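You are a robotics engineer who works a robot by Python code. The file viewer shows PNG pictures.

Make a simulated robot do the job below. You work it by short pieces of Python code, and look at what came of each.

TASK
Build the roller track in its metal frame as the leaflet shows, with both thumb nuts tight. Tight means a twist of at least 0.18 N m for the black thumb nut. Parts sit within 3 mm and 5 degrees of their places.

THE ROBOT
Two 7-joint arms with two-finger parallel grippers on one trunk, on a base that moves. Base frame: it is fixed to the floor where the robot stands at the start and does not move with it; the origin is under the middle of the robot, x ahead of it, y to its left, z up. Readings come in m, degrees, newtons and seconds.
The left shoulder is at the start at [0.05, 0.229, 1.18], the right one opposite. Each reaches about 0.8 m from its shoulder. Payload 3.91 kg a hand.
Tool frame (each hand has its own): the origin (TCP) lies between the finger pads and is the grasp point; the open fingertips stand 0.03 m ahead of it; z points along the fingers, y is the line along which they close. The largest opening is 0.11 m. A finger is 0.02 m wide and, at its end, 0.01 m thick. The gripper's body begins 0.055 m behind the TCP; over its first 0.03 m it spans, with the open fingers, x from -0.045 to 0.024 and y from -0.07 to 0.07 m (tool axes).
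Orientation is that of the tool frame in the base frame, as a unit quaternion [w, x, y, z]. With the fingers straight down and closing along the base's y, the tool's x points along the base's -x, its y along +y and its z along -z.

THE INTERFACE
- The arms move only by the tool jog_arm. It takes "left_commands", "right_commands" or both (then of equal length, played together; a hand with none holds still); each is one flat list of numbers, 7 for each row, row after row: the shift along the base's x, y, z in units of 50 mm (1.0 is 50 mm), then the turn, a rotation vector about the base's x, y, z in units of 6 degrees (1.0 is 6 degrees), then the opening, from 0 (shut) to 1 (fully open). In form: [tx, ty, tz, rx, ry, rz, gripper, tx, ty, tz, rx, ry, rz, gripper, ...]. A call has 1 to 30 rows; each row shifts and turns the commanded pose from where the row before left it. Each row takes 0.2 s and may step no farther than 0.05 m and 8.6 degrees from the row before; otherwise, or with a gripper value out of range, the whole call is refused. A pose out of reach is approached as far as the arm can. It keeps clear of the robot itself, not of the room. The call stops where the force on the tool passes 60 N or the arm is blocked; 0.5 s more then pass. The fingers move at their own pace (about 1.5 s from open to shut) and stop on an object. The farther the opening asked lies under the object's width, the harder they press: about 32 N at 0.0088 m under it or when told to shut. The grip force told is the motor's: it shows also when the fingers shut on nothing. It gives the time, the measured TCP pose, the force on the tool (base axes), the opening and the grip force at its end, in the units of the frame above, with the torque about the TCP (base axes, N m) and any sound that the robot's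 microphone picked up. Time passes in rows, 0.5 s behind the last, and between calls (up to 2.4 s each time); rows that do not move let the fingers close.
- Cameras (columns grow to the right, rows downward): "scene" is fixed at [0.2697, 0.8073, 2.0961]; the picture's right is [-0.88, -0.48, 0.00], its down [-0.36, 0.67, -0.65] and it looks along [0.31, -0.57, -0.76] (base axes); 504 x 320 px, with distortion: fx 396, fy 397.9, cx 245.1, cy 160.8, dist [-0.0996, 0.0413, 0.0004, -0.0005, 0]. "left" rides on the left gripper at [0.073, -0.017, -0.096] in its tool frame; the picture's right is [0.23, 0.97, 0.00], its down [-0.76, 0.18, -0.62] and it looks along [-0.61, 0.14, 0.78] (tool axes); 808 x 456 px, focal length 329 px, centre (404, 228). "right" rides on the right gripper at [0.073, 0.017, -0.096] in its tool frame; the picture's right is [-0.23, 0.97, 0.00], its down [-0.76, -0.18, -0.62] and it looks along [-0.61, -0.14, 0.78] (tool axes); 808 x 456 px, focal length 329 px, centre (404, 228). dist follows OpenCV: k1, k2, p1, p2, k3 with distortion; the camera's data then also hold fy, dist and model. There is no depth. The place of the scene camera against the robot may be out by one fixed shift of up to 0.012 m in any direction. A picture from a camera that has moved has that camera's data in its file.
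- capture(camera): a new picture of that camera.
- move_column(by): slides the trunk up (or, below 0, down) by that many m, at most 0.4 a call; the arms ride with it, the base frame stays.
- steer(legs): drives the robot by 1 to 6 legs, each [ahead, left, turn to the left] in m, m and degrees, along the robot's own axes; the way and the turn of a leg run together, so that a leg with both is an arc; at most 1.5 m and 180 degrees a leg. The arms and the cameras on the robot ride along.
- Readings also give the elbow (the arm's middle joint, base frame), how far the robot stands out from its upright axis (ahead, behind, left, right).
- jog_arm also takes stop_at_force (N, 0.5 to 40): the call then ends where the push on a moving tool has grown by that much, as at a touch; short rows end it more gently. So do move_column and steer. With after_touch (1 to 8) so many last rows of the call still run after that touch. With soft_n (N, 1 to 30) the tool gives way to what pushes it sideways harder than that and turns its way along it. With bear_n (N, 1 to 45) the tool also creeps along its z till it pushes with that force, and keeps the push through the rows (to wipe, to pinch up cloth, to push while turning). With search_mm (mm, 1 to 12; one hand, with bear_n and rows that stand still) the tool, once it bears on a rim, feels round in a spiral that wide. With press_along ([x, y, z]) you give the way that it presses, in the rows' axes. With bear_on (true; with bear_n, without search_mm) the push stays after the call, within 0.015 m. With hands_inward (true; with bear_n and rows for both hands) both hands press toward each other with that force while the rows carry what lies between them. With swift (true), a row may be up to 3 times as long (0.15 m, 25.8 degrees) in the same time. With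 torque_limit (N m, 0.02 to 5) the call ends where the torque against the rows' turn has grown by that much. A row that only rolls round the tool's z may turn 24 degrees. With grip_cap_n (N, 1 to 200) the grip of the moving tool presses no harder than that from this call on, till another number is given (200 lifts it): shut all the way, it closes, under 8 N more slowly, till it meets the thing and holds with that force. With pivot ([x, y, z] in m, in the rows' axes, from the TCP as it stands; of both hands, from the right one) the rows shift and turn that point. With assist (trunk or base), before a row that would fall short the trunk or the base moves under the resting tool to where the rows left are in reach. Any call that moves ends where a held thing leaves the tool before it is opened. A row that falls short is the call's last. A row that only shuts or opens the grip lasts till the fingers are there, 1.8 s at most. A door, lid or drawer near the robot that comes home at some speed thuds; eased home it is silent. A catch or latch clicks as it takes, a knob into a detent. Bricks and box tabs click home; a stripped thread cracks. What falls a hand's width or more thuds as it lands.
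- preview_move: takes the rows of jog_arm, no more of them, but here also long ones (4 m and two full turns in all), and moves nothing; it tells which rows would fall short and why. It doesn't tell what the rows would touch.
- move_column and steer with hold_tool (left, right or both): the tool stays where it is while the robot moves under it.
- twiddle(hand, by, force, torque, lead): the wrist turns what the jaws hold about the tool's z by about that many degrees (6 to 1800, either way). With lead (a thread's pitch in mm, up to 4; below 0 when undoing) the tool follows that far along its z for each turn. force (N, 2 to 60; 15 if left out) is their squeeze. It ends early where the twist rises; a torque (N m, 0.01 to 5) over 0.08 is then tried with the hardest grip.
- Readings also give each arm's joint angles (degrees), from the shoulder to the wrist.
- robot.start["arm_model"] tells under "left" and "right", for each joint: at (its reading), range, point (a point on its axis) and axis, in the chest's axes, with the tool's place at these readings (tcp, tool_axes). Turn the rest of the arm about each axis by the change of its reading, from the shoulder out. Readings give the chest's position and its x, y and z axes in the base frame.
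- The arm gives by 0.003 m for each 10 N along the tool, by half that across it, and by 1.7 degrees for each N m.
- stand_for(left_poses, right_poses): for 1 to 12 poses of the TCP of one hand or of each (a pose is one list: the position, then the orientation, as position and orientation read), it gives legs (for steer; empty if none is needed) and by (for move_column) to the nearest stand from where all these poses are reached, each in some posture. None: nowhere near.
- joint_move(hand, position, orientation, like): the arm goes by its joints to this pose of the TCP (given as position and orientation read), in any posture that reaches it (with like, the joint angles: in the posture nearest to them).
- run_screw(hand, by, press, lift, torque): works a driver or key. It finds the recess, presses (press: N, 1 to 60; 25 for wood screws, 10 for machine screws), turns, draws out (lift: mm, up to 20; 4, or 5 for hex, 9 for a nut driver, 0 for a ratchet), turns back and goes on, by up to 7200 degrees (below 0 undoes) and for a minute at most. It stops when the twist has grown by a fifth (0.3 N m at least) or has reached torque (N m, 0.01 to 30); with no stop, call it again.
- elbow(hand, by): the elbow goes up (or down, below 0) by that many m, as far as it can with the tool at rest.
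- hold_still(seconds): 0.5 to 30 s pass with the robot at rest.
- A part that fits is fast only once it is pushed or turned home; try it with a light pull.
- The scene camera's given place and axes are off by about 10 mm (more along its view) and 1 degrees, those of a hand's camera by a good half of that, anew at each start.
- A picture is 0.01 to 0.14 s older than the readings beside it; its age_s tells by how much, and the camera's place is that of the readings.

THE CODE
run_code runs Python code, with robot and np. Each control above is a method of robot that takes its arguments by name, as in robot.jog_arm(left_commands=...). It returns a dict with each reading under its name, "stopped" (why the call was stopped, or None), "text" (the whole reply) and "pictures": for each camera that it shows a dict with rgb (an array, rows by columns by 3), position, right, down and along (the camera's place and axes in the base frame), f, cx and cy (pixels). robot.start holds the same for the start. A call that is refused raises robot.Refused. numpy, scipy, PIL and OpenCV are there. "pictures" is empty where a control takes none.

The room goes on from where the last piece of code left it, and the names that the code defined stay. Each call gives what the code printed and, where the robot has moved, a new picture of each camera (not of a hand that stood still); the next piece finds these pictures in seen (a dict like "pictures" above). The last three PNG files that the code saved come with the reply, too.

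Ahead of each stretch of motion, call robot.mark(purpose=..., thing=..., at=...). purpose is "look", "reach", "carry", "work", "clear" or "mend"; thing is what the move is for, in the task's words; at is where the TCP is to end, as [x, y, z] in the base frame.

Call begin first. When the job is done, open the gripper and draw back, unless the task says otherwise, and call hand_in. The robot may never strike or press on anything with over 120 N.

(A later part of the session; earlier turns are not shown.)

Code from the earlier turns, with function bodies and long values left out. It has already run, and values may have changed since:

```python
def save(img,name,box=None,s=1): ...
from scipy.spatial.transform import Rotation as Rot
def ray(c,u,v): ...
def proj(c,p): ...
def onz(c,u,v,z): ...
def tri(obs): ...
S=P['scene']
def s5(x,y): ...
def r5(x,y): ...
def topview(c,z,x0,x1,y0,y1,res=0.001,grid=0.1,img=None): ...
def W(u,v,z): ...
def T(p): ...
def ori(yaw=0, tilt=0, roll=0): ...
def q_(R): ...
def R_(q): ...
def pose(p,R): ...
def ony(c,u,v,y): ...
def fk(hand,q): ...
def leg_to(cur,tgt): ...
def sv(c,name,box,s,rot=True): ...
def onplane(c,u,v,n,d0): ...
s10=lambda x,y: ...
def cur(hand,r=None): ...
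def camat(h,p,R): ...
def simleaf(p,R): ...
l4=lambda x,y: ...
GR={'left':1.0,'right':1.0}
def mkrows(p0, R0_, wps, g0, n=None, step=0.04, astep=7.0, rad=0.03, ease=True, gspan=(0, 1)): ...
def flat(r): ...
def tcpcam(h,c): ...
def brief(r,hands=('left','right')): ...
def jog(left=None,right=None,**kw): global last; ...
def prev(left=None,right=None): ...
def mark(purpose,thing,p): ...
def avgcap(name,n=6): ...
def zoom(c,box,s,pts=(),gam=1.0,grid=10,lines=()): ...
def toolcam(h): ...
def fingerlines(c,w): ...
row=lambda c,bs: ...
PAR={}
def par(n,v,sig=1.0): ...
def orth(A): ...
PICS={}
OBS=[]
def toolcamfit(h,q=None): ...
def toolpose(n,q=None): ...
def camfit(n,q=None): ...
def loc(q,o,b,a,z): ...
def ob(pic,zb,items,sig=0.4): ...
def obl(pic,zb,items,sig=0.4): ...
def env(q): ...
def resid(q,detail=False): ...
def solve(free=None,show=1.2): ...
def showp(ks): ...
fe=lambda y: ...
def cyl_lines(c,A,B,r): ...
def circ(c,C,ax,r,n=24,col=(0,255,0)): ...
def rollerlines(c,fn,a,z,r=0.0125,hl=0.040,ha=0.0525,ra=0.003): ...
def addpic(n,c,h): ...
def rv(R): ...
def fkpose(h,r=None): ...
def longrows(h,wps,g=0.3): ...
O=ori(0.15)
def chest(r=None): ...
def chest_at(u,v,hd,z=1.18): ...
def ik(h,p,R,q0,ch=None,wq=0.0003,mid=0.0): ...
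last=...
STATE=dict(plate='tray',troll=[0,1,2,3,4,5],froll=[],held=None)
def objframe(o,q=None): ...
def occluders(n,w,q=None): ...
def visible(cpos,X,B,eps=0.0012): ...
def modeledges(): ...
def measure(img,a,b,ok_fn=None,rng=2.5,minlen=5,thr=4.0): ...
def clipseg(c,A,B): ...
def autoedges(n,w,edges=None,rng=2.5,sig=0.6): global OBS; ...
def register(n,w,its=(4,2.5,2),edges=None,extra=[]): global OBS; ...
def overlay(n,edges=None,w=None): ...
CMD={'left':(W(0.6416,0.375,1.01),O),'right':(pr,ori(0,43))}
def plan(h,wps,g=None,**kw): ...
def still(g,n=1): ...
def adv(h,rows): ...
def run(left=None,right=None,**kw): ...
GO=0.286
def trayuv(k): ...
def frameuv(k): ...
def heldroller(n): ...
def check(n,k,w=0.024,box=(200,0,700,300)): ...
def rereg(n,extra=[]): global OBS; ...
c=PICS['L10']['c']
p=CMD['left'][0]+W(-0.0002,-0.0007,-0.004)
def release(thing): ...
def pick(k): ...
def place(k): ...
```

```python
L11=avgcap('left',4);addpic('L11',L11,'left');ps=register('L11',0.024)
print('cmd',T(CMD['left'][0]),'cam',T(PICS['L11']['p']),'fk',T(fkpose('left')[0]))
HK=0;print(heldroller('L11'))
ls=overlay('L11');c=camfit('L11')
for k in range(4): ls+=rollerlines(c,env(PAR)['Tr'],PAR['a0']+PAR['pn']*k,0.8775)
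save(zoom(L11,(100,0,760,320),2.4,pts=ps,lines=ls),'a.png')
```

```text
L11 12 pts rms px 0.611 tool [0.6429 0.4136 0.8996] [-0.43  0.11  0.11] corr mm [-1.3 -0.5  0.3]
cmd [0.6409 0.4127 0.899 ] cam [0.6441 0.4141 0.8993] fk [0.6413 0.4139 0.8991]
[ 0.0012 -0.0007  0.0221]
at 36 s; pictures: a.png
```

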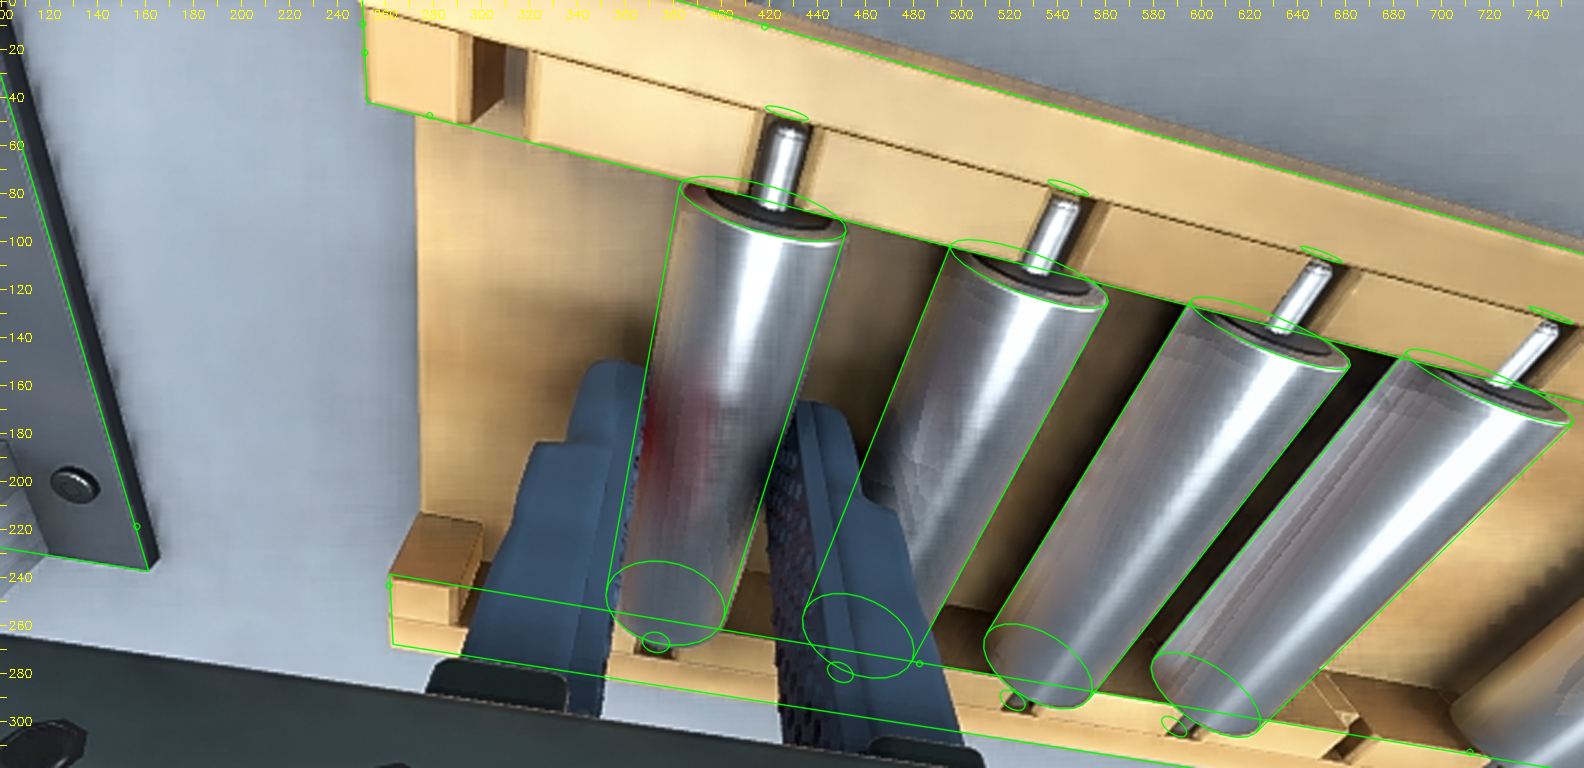

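```python
def place(k,du=-0.0004,dv=-0.001,z=0.9165):
    u0,v0,_=T(CMD['left'][0]);u,v=frameuv(k);u+=du;v+=dv
    mark('carry','steel roller',W(u,v,z))
    r=run(left=plan('left',[(W(u0,v0,0.965),O),(W(u,v,0.965),O),(W(u,v,0.930),O)],step=0.045,rad=0.03))
    r=run(left=plan('left',[(W(u,v,z),O)],n=3,ease=False),stop_at_force=9);STATE['froll'].append(k);return r
r=place(0)
```

```text
t 39.4 stopped: None
left uvz [0.6424 0.0441 0.9292] rotvec(table) [-0.   0.2  0.2] F [ 0.3 -0.4 -0.2] M [ 0.02 -0.    0.01] w 0.0239 g 31.6 q [84.2, -3.4, -95.4, 80.4, 85.4, -84.1, 84.5]
["left joints allow a turn about the tool's z of: [250.0, -90.0]"]
left read-cmd mm [ 0.4  1.4 -0.8]
t 40.4 stopped: None
left uvz [0.6438 0.0443 0.9178] rotvec(table) [-0.   0.2  0.3] F [-0.6 -1.2  0.7] M [-0.03 -0.01 -0.01] w 0.0239 g 32.1 q [83.0, -3.6, -96.3, 79.7, 84.3, -83.1, 84.3]
["left joints allow a turn about the tool's z of: [250.0, -90.0]"]
left read-cmd mm [1.8 1.5 1.3]
at 40 s; pictures: scene, left
```

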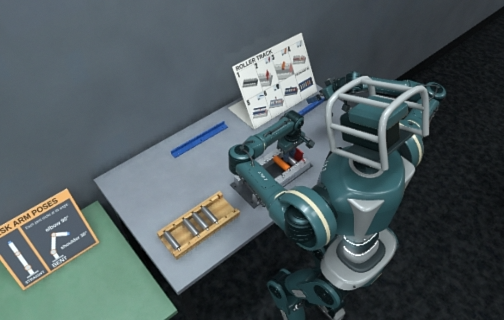

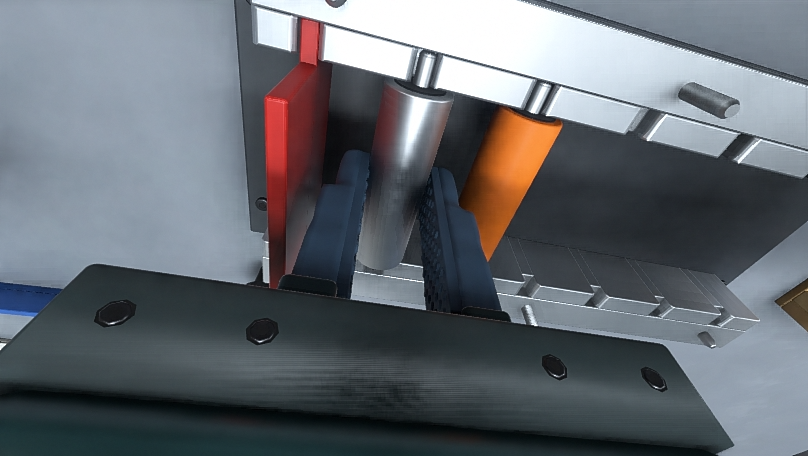

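```python
def pick(k):
    u0,v0,_=T(CMD['left'][0]);u,v=trayuv(k);u-=0.0016;v-=0.001;p=W(u,v,0.8985)
    mark('reach','steel roller',p)
    rows=plan('left',[(W(u0,v0,0.975),O),(W(u,v,0.97),O),(W(u,v,0.915),O)],step=0.045,rad=0.03)
    p1=CMD['left'][0]+rows[:,:3].sum(0)*0.05
    r2=mkrows(p1,O,[(p,O)],(GO,GO),n=2,ease=False)
    r=run(left=np.vstack([rows,r2,still(0.1)]));STATE['troll'].remove(k);return r
release('steel roller')
r=pick(1)
assert 0.022<r['left_gripper_width']<0.026 and not r['stopped']
save(robot.capture(camera='left')['pictures']['left']['rgb'],'a.png')
r=place(2,-0.001,-0.0012,0.916)
```

```text
t 41.0 stopped: None
left uvz [0.642  0.0454 0.9163] rotvec(table) [-0.   0.2  0.3] F [ 0.9  0.4 -0.3] M [-0.03  0.02 -0.02] w 0.0317 g 0.0 q [83.0, -3.4, -96.3, 80.0, 84.3, -83.1, 84.4]
["left joints allow a turn about the tool's z of: [250.0, -90.0]"]
left read-cmd mm [-0.   2.6 -0.2]
t 45.1 stopped: None
left uvz [0.6397 0.4569 0.8985] rotvec(table) [-0.   0.2  0.3] F [ 0.2 -0.2 -0.6] M [ 0.03 -0.02  0.01] w 0.0239 g 32.5 q [81.2, 66.8, -97.5, 112.1, 80.9, -77.2, 46.9]
["left joints allow a turn about the tool's z of: [220.0, -120.0]"]
left read-cmd mm [-0.3  3.2  0. ]
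t 47.9 stopped: None
left uvz [0.6412 0.1272 0.9289] rotvec(table) [-0.   0.1  0.3] F [ 0.4  0.  -0.1] M [ 0.05  0.04 -0.01] w 0.0238 g 31.7 q [83.8, 12.1, -94.9, 96.0, 83.3, -84.5, 84.8]
["left joints allow a turn about the tool's z of: [250.0, -100.0]"]
left read-cmd mm [ 0.   0.8 -1.1]
t 48.9 stopped: None
left uvz [0.6413 0.1272 0.9176] rotvec(table) [-0.   0.1  0.3] F [-0.4 -0.5 -0.8] M [-0.04  0.02 -0.01] w 0.0238 g 32.1 q [82.4, 11.9, -95.8, 95.4, 81.9, -83.4, 84.5]
["left joints allow a turn about the tool's z of: [250.0, -90.0]"]
left read-cmd mm [0.2 0.8 1.6]
at 49 s; pictures: scene, left, a.png
```

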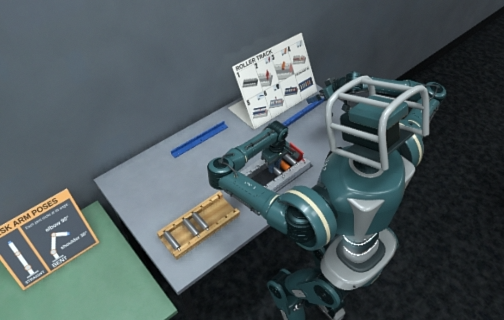

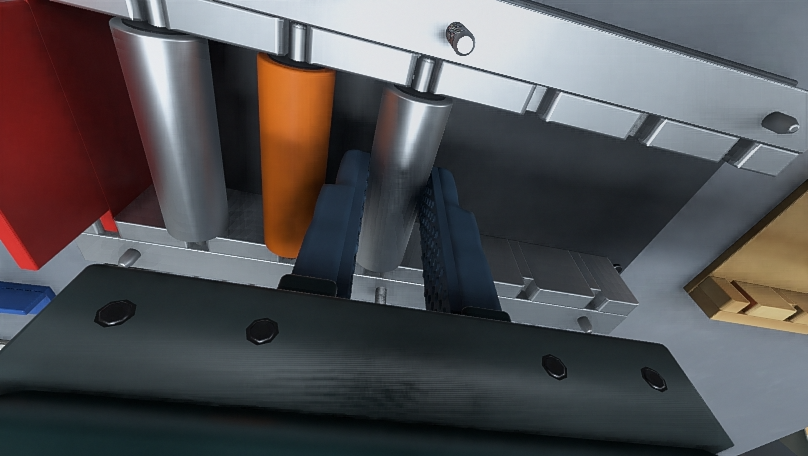

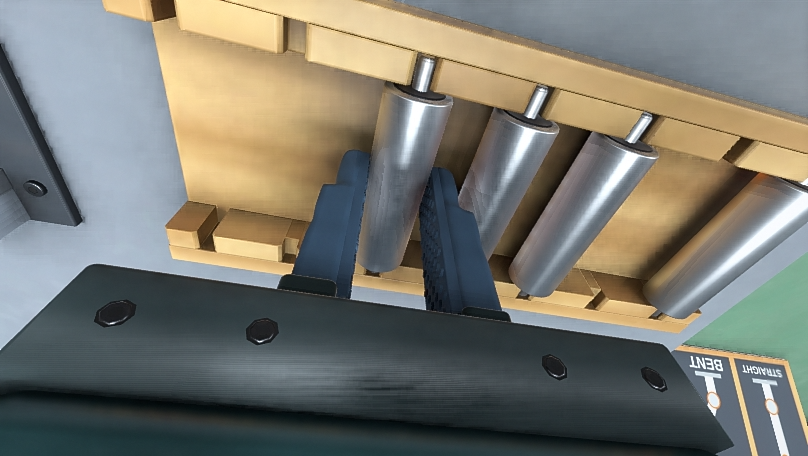

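```python
L12=avgcap('left',4)
release('steel roller')
r=pick(2)
assert 0.022<r['left_gripper_width']<0.026 and not r['stopped']
r=place(3,-0.001,-0.0012,0.916)
```

```text
t 49.5 stopped: None
left uvz [0.6413 0.127  0.9176] rotvec(table) [-0.   0.1  0.3] F [ 0.7 -0.1  0.6] M [-0.01 -0.04 -0.03] w 0.0316 g 0.0 q [82.4, 11.9, -95.8, 95.4, 81.9, -83.4, 84.5]
["left joints allow a turn about the tool's z of: [250.0, -90.0]"]
left read-cmd mm [0.1 0.6 1.6]
t 53.4 stopped: None
left uvz [0.6401 0.4973 0.8997] rotvec(table) [-0.   0.1  0.2] F [-0.4  1.  -0.1] M [-0.01 -0.    0.02] w 0.0237 g 32.1 q [78.5, 71.8, -94.1, 109.7, 81.4, -77.2, 39.2]
["left joints allow a turn about the tool's z of: [210.0, -130.0]"]
left read-cmd mm [0.3 1.7 1.2]
t 56.2 stopped: None
left uvz [0.6423 0.1686 0.9302] rotvec(table) [-0.   0.1  0.2] F [-0.8  0.4 -0.7] M [-0.01 -0.01 -0.02] w 0.0237 g 32.0 q [83.1, 19.6, -93.5, 101.8, 82.5, -85.6, 82.9]
["left joints allow a turn about the tool's z of: [250.0, -90.0]"]
left read-cmd mm [1.2 0.2 0.2]
t 57.3 stopped: None
left uvz [0.6424 0.1695 0.9179] rotvec(table) [-0.   0.1  0.2] F [-0.9 -0.4 -0.8] M [-0.    0.01  0.  ] w 0.0237 g 31.6 q [81.7, 19.6, -94.4, 101.1, 81.0, -84.6, 82.5]
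["left joints allow a turn about the tool's z of: [250.0, -90.0]"]
left read-cmd mm [1.4 1.2 1.9]
at 57 s; pictures: scene, left
```

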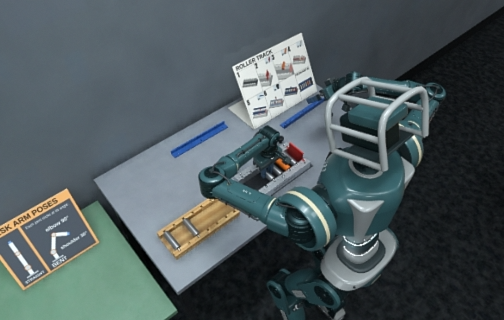

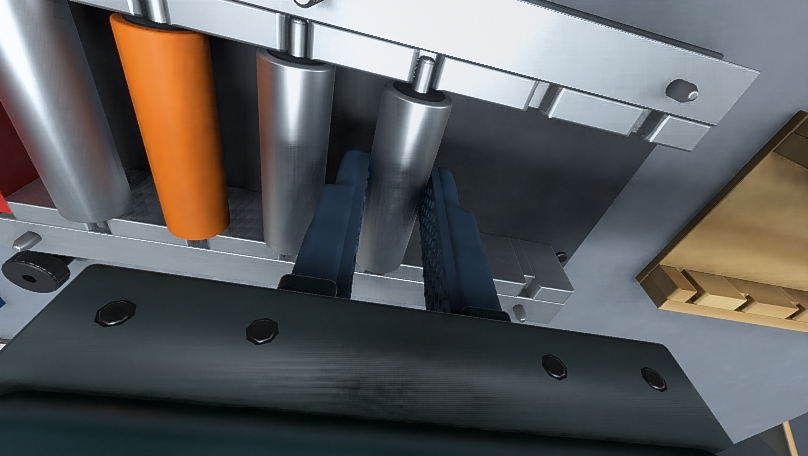

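```python
L13=avgcap('left',4)
release('steel roller')
r=pick(3)
assert 0.022<r['left_gripper_width']<0.026 and not r['stopped']
r=place(4,-0.0012,-0.0012,0.9152)
```

```text
t 57.9 stopped: None
left uvz [0.6424 0.1695 0.9178] rotvec(table) [-0.   0.1  0.2] F [-0.6 -0.2  0.4] M [-0.    0.01  0.  ] w 0.0318 g 0.1 q [81.7, 19.6, -94.4, 101.1, 81.0, -84.5, 82.5]
["left joints allow a turn about the tool's z of: [250.0, -90.0]"]
left read-cmd mm [1.4 1.2 1.8]
t 61.8 stopped: None
left uvz [0.6416 0.5394 0.8993] rotvec(table) [-0.   0.1  0.3] F [-0.1  1.9  0.6] M [0.05 0.03 0.03] w 0.0238 g 32.3 q [75.9, 75.6, -91.0, 106.0, 82.4, -77.1, 31.5]
["left joints allow a turn about the tool's z of: [200.0, -140.0]"]
left read-cmd mm [1.9 1.9 0.8]
t 64.7 stopped: None
left uvz [0.6405 0.21   0.9297] rotvec(table) [-0.   0.1  0.2] F [-1.1  0.2 -0.6] M [-0.01 -0.03 -0.03] w 0.0239 g 32.0 q [83.1, 27.3, -93.4, 107.0, 82.3, -85.5, 80.3]
["left joints allow a turn about the tool's z of: [250.0, -90.0]"]
left read-cmd mm [-0.2 -0.3 -0.3]
t 65.6 stopped: None
left uvz [0.6402 0.211  0.9163] rotvec(table) [-0.   0.1  0.3] F [ 1.3  0.5 -0.2] M [0.02 0.01 0.01] w 0.0235 g 32.0 q [81.7, 27.2, -94.3, 106.3, 80.7, -84.4, 80.1]
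["left joints allow a turn about the tool's z of: [250.0, -90.0]"]
left read-cmd mm [-0.5  0.8  1.1]
at 66 s; pictures: scene, left
```

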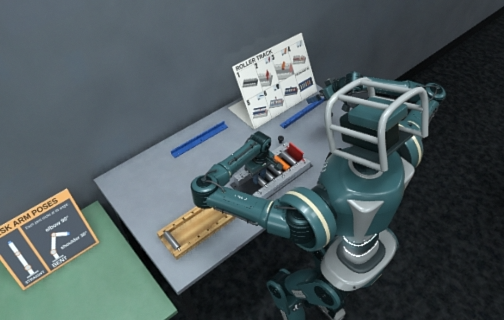

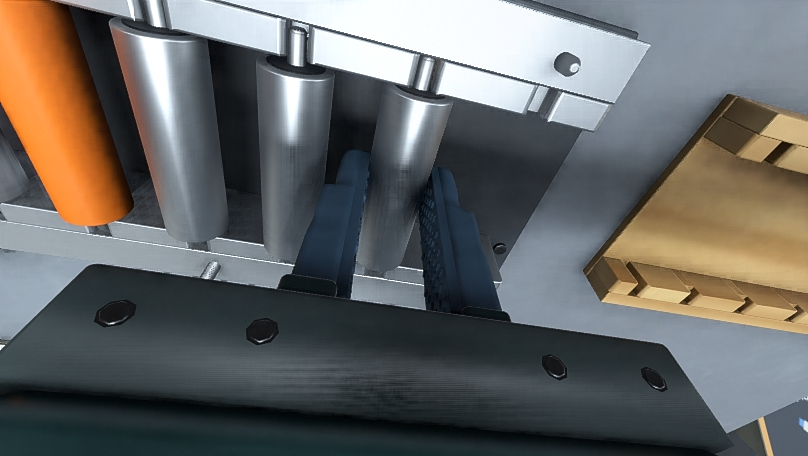

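```python
L14=avgcap('left',4)
release('steel roller')
r=pick(5)
assert 0.022<r['left_gripper_width']<0.026 and not r['stopped']
r=place(5,-0.0011,-0.001,0.9152)
```

```text
t 66.2 stopped: None
left uvz [0.6412 0.2108 0.9146] rotvec(table) [-0.   0.1  0.3] F [-0.2 -0.1  0.6] M [-0.04  0.02  0.01] w 0.0315 g 0.0 q [81.6, 27.2, -94.3, 106.3, 80.6, -84.4, 80.1]
["left joints allow a turn about the tool's z of: [250.0, -90.0]"]
left read-cmd mm [ 0.5  0.5 -0.6]
t 70.3 stopped: None
left uvz [0.6394 0.6235 0.8994] rotvec(table) [-0.   0.1  0.3] F [0.9 1.4 0.2] M [0.04 0.   0.  ] w 0.0239 g 32.5 q [75.1, 81.0, -89.6, 95.8, 86.1, -76.1, 15.6]
["left joints allow a turn about the tool's z of: [180.0, -150.0]"]
left read-cmd mm [-0.   2.1  0.9]
t 73.4 stopped: None
left uvz [0.6413 0.2524 0.9301] rotvec(table) [-0.   0.2  0.3] F [-0.3 -0.8  0.3] M [ 0.04 -0.   -0.02] w 0.0236 g 32.2 q [82.8, 35.0, -93.2, 110.9, 82.0, -85.3, 76.6]
["left joints allow a turn about the tool's z of: [250.0, -90.0]"]
left read-cmd mm [ 0.6 -0.   0.1]
t 74.4 stopped: None
left uvz [0.6406 0.2529 0.9163] rotvec(table) [-0.   0.2  0.3] F [-0.3 -0.2  1.8] M [ 0.05  0.05 -0.02] w 0.0236 g 31.7 q [81.3, 34.8, -94.1, 110.1, 80.3, -84.0, 76.3]
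["left joints allow a turn about the tool's z of: [250.0, -100.0]"]
left read-cmd mm [-0.   0.5  1.1]
at 74 s; pictures: scene, left
```

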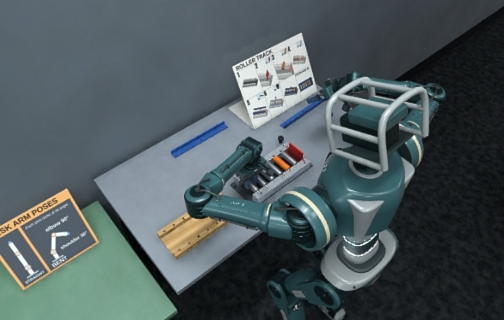

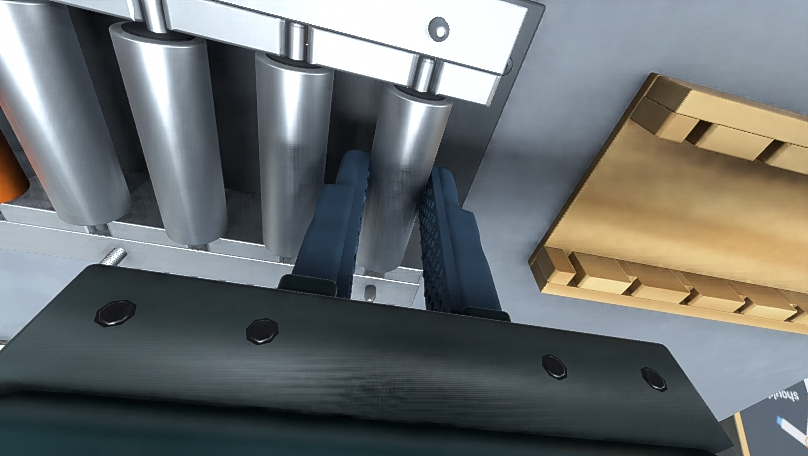

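```python
L15=avgcap('left',4);S2=avgcap('scene',8)
for a,b in [(425,240),(500,195),(770,5),(470,258),(600,175),(825,5)]:
    print('floor/wall',T(onz(S,270+a/5,60+b/5,0.0)),T(onz(S,270+a/5,60+b/5,0.1)))
print('table far-left',T(onz(S,95,180,0.857)),'near-left',T(onz(S,177.5,292,0.857)),'far right',T(onz(S,*s5(885,322),0.857)))
print('table corner R1',T(onz(camfit('R1'),37,77,0.857)),T(onz(camfit('R1'),275,1,0.857)))
c0,A0=chest()
ls=[]
t=np.linspace(0,2*np.pi,49)
for z,r_,col in [(0.86,0.15,(255,255,0)),(0.86,0.2,(255,128,0)),(0.86,0.25,(255,0,0))]:
    uv=proj(S,np.stack([c0[0]+r_*np.cos(t),c0[1]+r_*np.sin(t),np.full_like(t,z)],1));ls+=[(uv[i],uv[i+1],col) for i in range(48)]
save(zoom(S2,(250,140,440,320),7,gam=0.6,lines=ls),'a.png')
```

```text
floor/wall [ 1.1818 -1.3296  0.    ] [ 1.1236 -1.2256  0.1   ]
floor/wall [ 1.1721 -1.5113  0.    ] [ 1.1144 -1.3987  0.1   ]
floor/wall [ 1.18   -2.3335  0.    ] [ 1.1219 -2.1816  0.1   ]
floor/wall [ 1.1087 -1.3519  0.    ] [ 1.054  -1.2469  0.1   ]
floor/wall [ 1.0959 -1.6828  0.    ] [ 1.0418 -1.5619  0.1   ]
floor/wall [ 1.1142 -2.4165  0.    ] [ 1.0593 -2.2606  0.1   ]
table far-left [1.0821 0.6884 0.857 ] near-left [0.4869 0.6926 0.857 ] far right [ 0.9217 -0.4298  0.857 ]
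table corner R1 [ 0.4862 -0.4367  0.857 ] [ 0.4838 -0.121   0.857 ]
at 74 s; pictures: a.png
```

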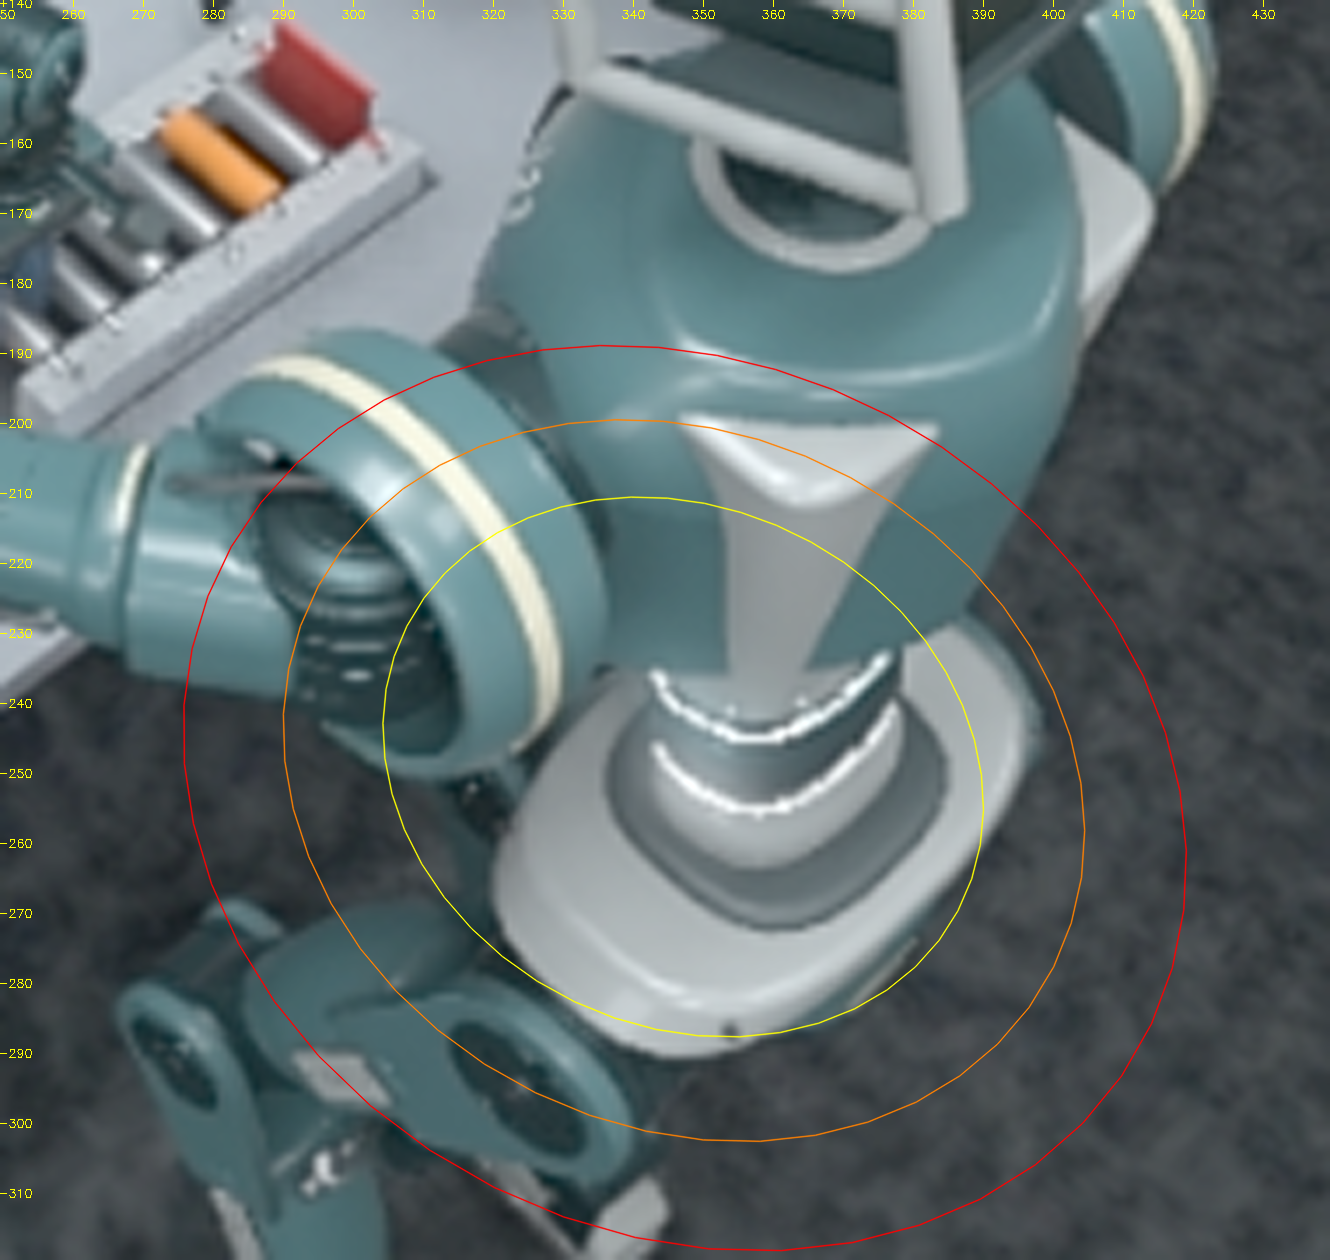

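```python
release('steel roller')
CMD['right']=cur('right')
u0,v0,_=T(CMD['left'][0])
pL=W(0.725,0.635,0.98);pR=W(0.80,-0.261,0.975)
rl=plan('left',[(W(u0,v0,0.98),O),(pL,ori(-50))],0.2,n=15,gspan=(0.35,0.8))
rr=plan('right',[(pR,ori(-90))],0.2,n=15)
print(np.linalg.norm(rl[:,:3],axis=1).max(),np.linalg.norm(rr[:,3:6],axis=1).max())
prev(rl,rr)
for p,R in [(W(0.812,-0.261,0.893),ori(-90)),(W(0.686,0.107,0.935),ori(-90)),(W(0.686,0.107,0.98),ori(-90)),(W(0.7517,-0.019,0.905),ori(0)),(W(0.703,0.134,0.95),ori(0)),(W(0.717,-0.296,0.905),ori(0)),(W(0.582,0.134,0.95),ori(0))]:
    print(T(p),ik('right',p,R,np.array([85,40,-90,100,-90,80,-90.]),mid=0.03)[0].round(0))
ch=chest_at(0.253,0.148,-40)
print(ik('left',W(1.0,0.216,0.893),ori(-90),np.array(last['left_joint angles']),ch,mid=0.03))
```

```text
t 75.0 stopped: None
left uvz [0.6417 0.2538 0.9156] rotvec(table) [-0.   0.2  0.3] F [0.2 0.4 0.3] M [-0.01  0.01  0.03] w 0.0315 g 0.1 q [81.2, 34.8, -94.1, 110.1, 80.2, -84.0, 76.3]
["left joints allow a turn about the tool's z of: [250.0, -100.0]"]
left read-cmd mm [1.  1.4 0.4]
0.678958683404186 1.2148116418346757
every row is in reach
[ 0.812 -0.261  0.893] [ 80.  45. -92.  53. -90.  79. -82.]
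[0.686 0.107 0.935] [  92.   20. -102.   94.  -89.   78.  -16.]
[0.686 0.107 0.98 ] [  98.   20. -102.   95.  -83.   80.  -17.]
[ 0.7517 -0.019   0.905 ] [  86.   34.  -99.   85.  -93.   78. -128.]
[0.703 0.134 0.95 ] [  93.   15. -102.   87.  -86.   79. -108.]
[ 0.717 -0.296  0.905] [  79.   66.  -90.   81.  -93.   79. -165.]
[0.582 0.134 0.95 ] [  96.   18. -104.  114.  -90.   77.  -85.]
(array([ 73.3989,  54.8175, -78.883 ,  47.3325,  84.7256, -81.7102, -58.0224]), np.float64(5.177196860207594e-06), np.float64(0.001882294784017599))
at 75 s; pictures: scene, left
```

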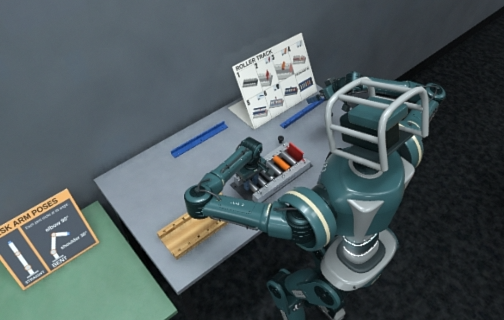

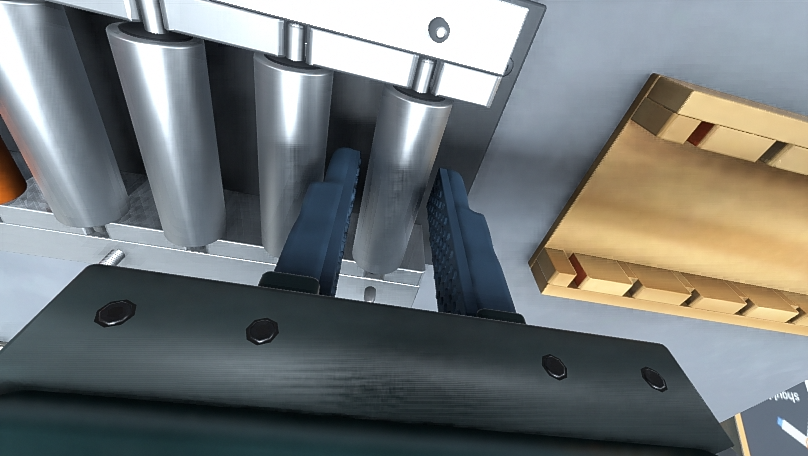

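```python
mark('reach','blue guide strip',pR)
r=run(rl,rr)
```

```text
t 78.4 stopped: None
left uvz [0.7255 0.6349 0.9801] rotvec(table) [ -0.2  -0.  -50. ] F [-0.4 -0.1  0.9] M [0.   0.04 0.01] w 0.0218 g 0.0 q [87.1, 67.5, -88.1, 75.0, 89.3, -89.0, -42.4]
right uvz [ 0.8001 -0.2599  0.9751] rotvec(table) [  0.1   0.1 -90.2] F [ 0.7  0.5 -0.7] M [ 0.01  0.01 -0.01] w 0.0216 g 0.1 q [83.2, 49.5, -80.8, 61.9, -95.7, 91.4, -77.9]
["left joints allow a turn about the tool's z of: [130.0, -210.0]", "right joints allow a turn about the tool's z of: [250.0, -90.0]"]
left read-cmd mm [ 0.5 -0.1  0.1]
right read-cmd mm [0.1 1.1 0.1]
at 78 s; pictures: scene, right, left
```

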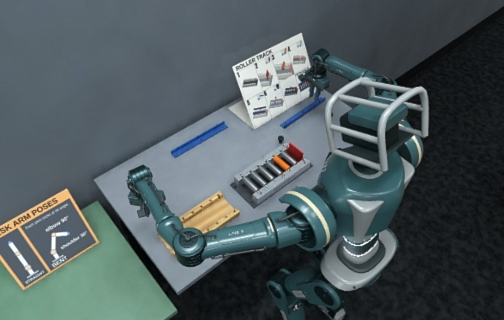

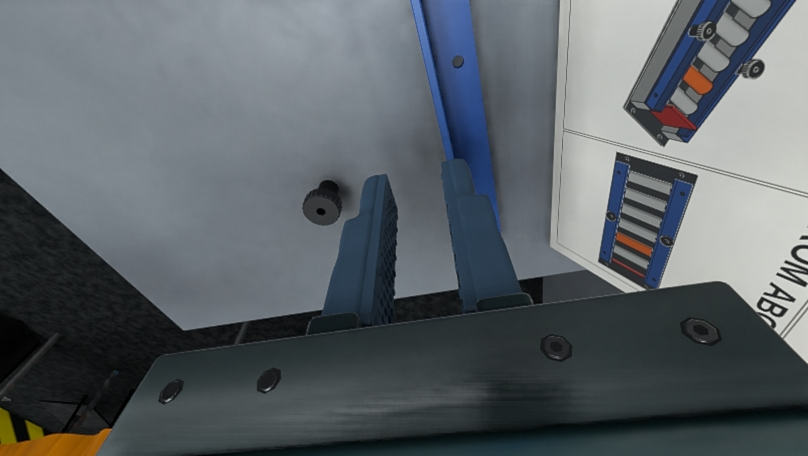

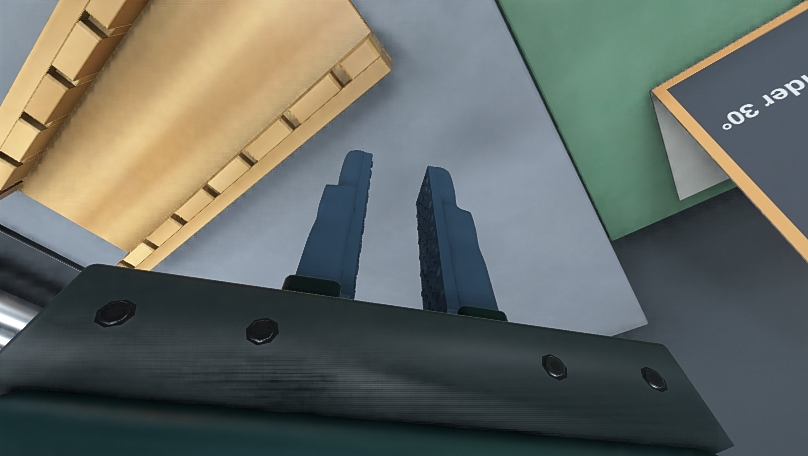

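```python
R3=avgcap('right',6);L16=avgcap('left',4);addpic('R3',R3,'right');addpic('L16',L16,'left')
E=env(PAR);c=camfit('R3')
sed=lambda S_:['[%s(bf,-Ls,zt+hfl),%s(bf,Ls,zt+hfl)]'%(S_,S_),'[%s(bf-ts,-Ls,zt+hfl),%s(bf-ts,Ls,zt+hfl)]'%(S_,S_),'[%s(-be,-Ls,zt+ts),%s(-be,Ls,zt+ts)]'%(S_,S_),'[%s(bf-ts,-Ls,zt+ts),%s(bf-ts,Ls,zt+ts)]'%(S_,S_)]
save(zoom(R3,(290,0,590,260),5,gam=0.7,lines=overlay('R3',sed('S2')),pts=proj(c,[E['S2'](0,0,PAR['zt']+PAR['ts']),W(PAR['n2u'],PAR['n2v'],PAR['zt']+PAR['hnut'])])),'a.png')
save(zoom(L16,(0,0,420,290),3.6,lines=overlay('L16')),'b.png')
save(zoom(R3,(570,0,808,310),4,grid=0),'c.png')
```

```text
at 78 s; pictures: a.png, b.png, c.png
```

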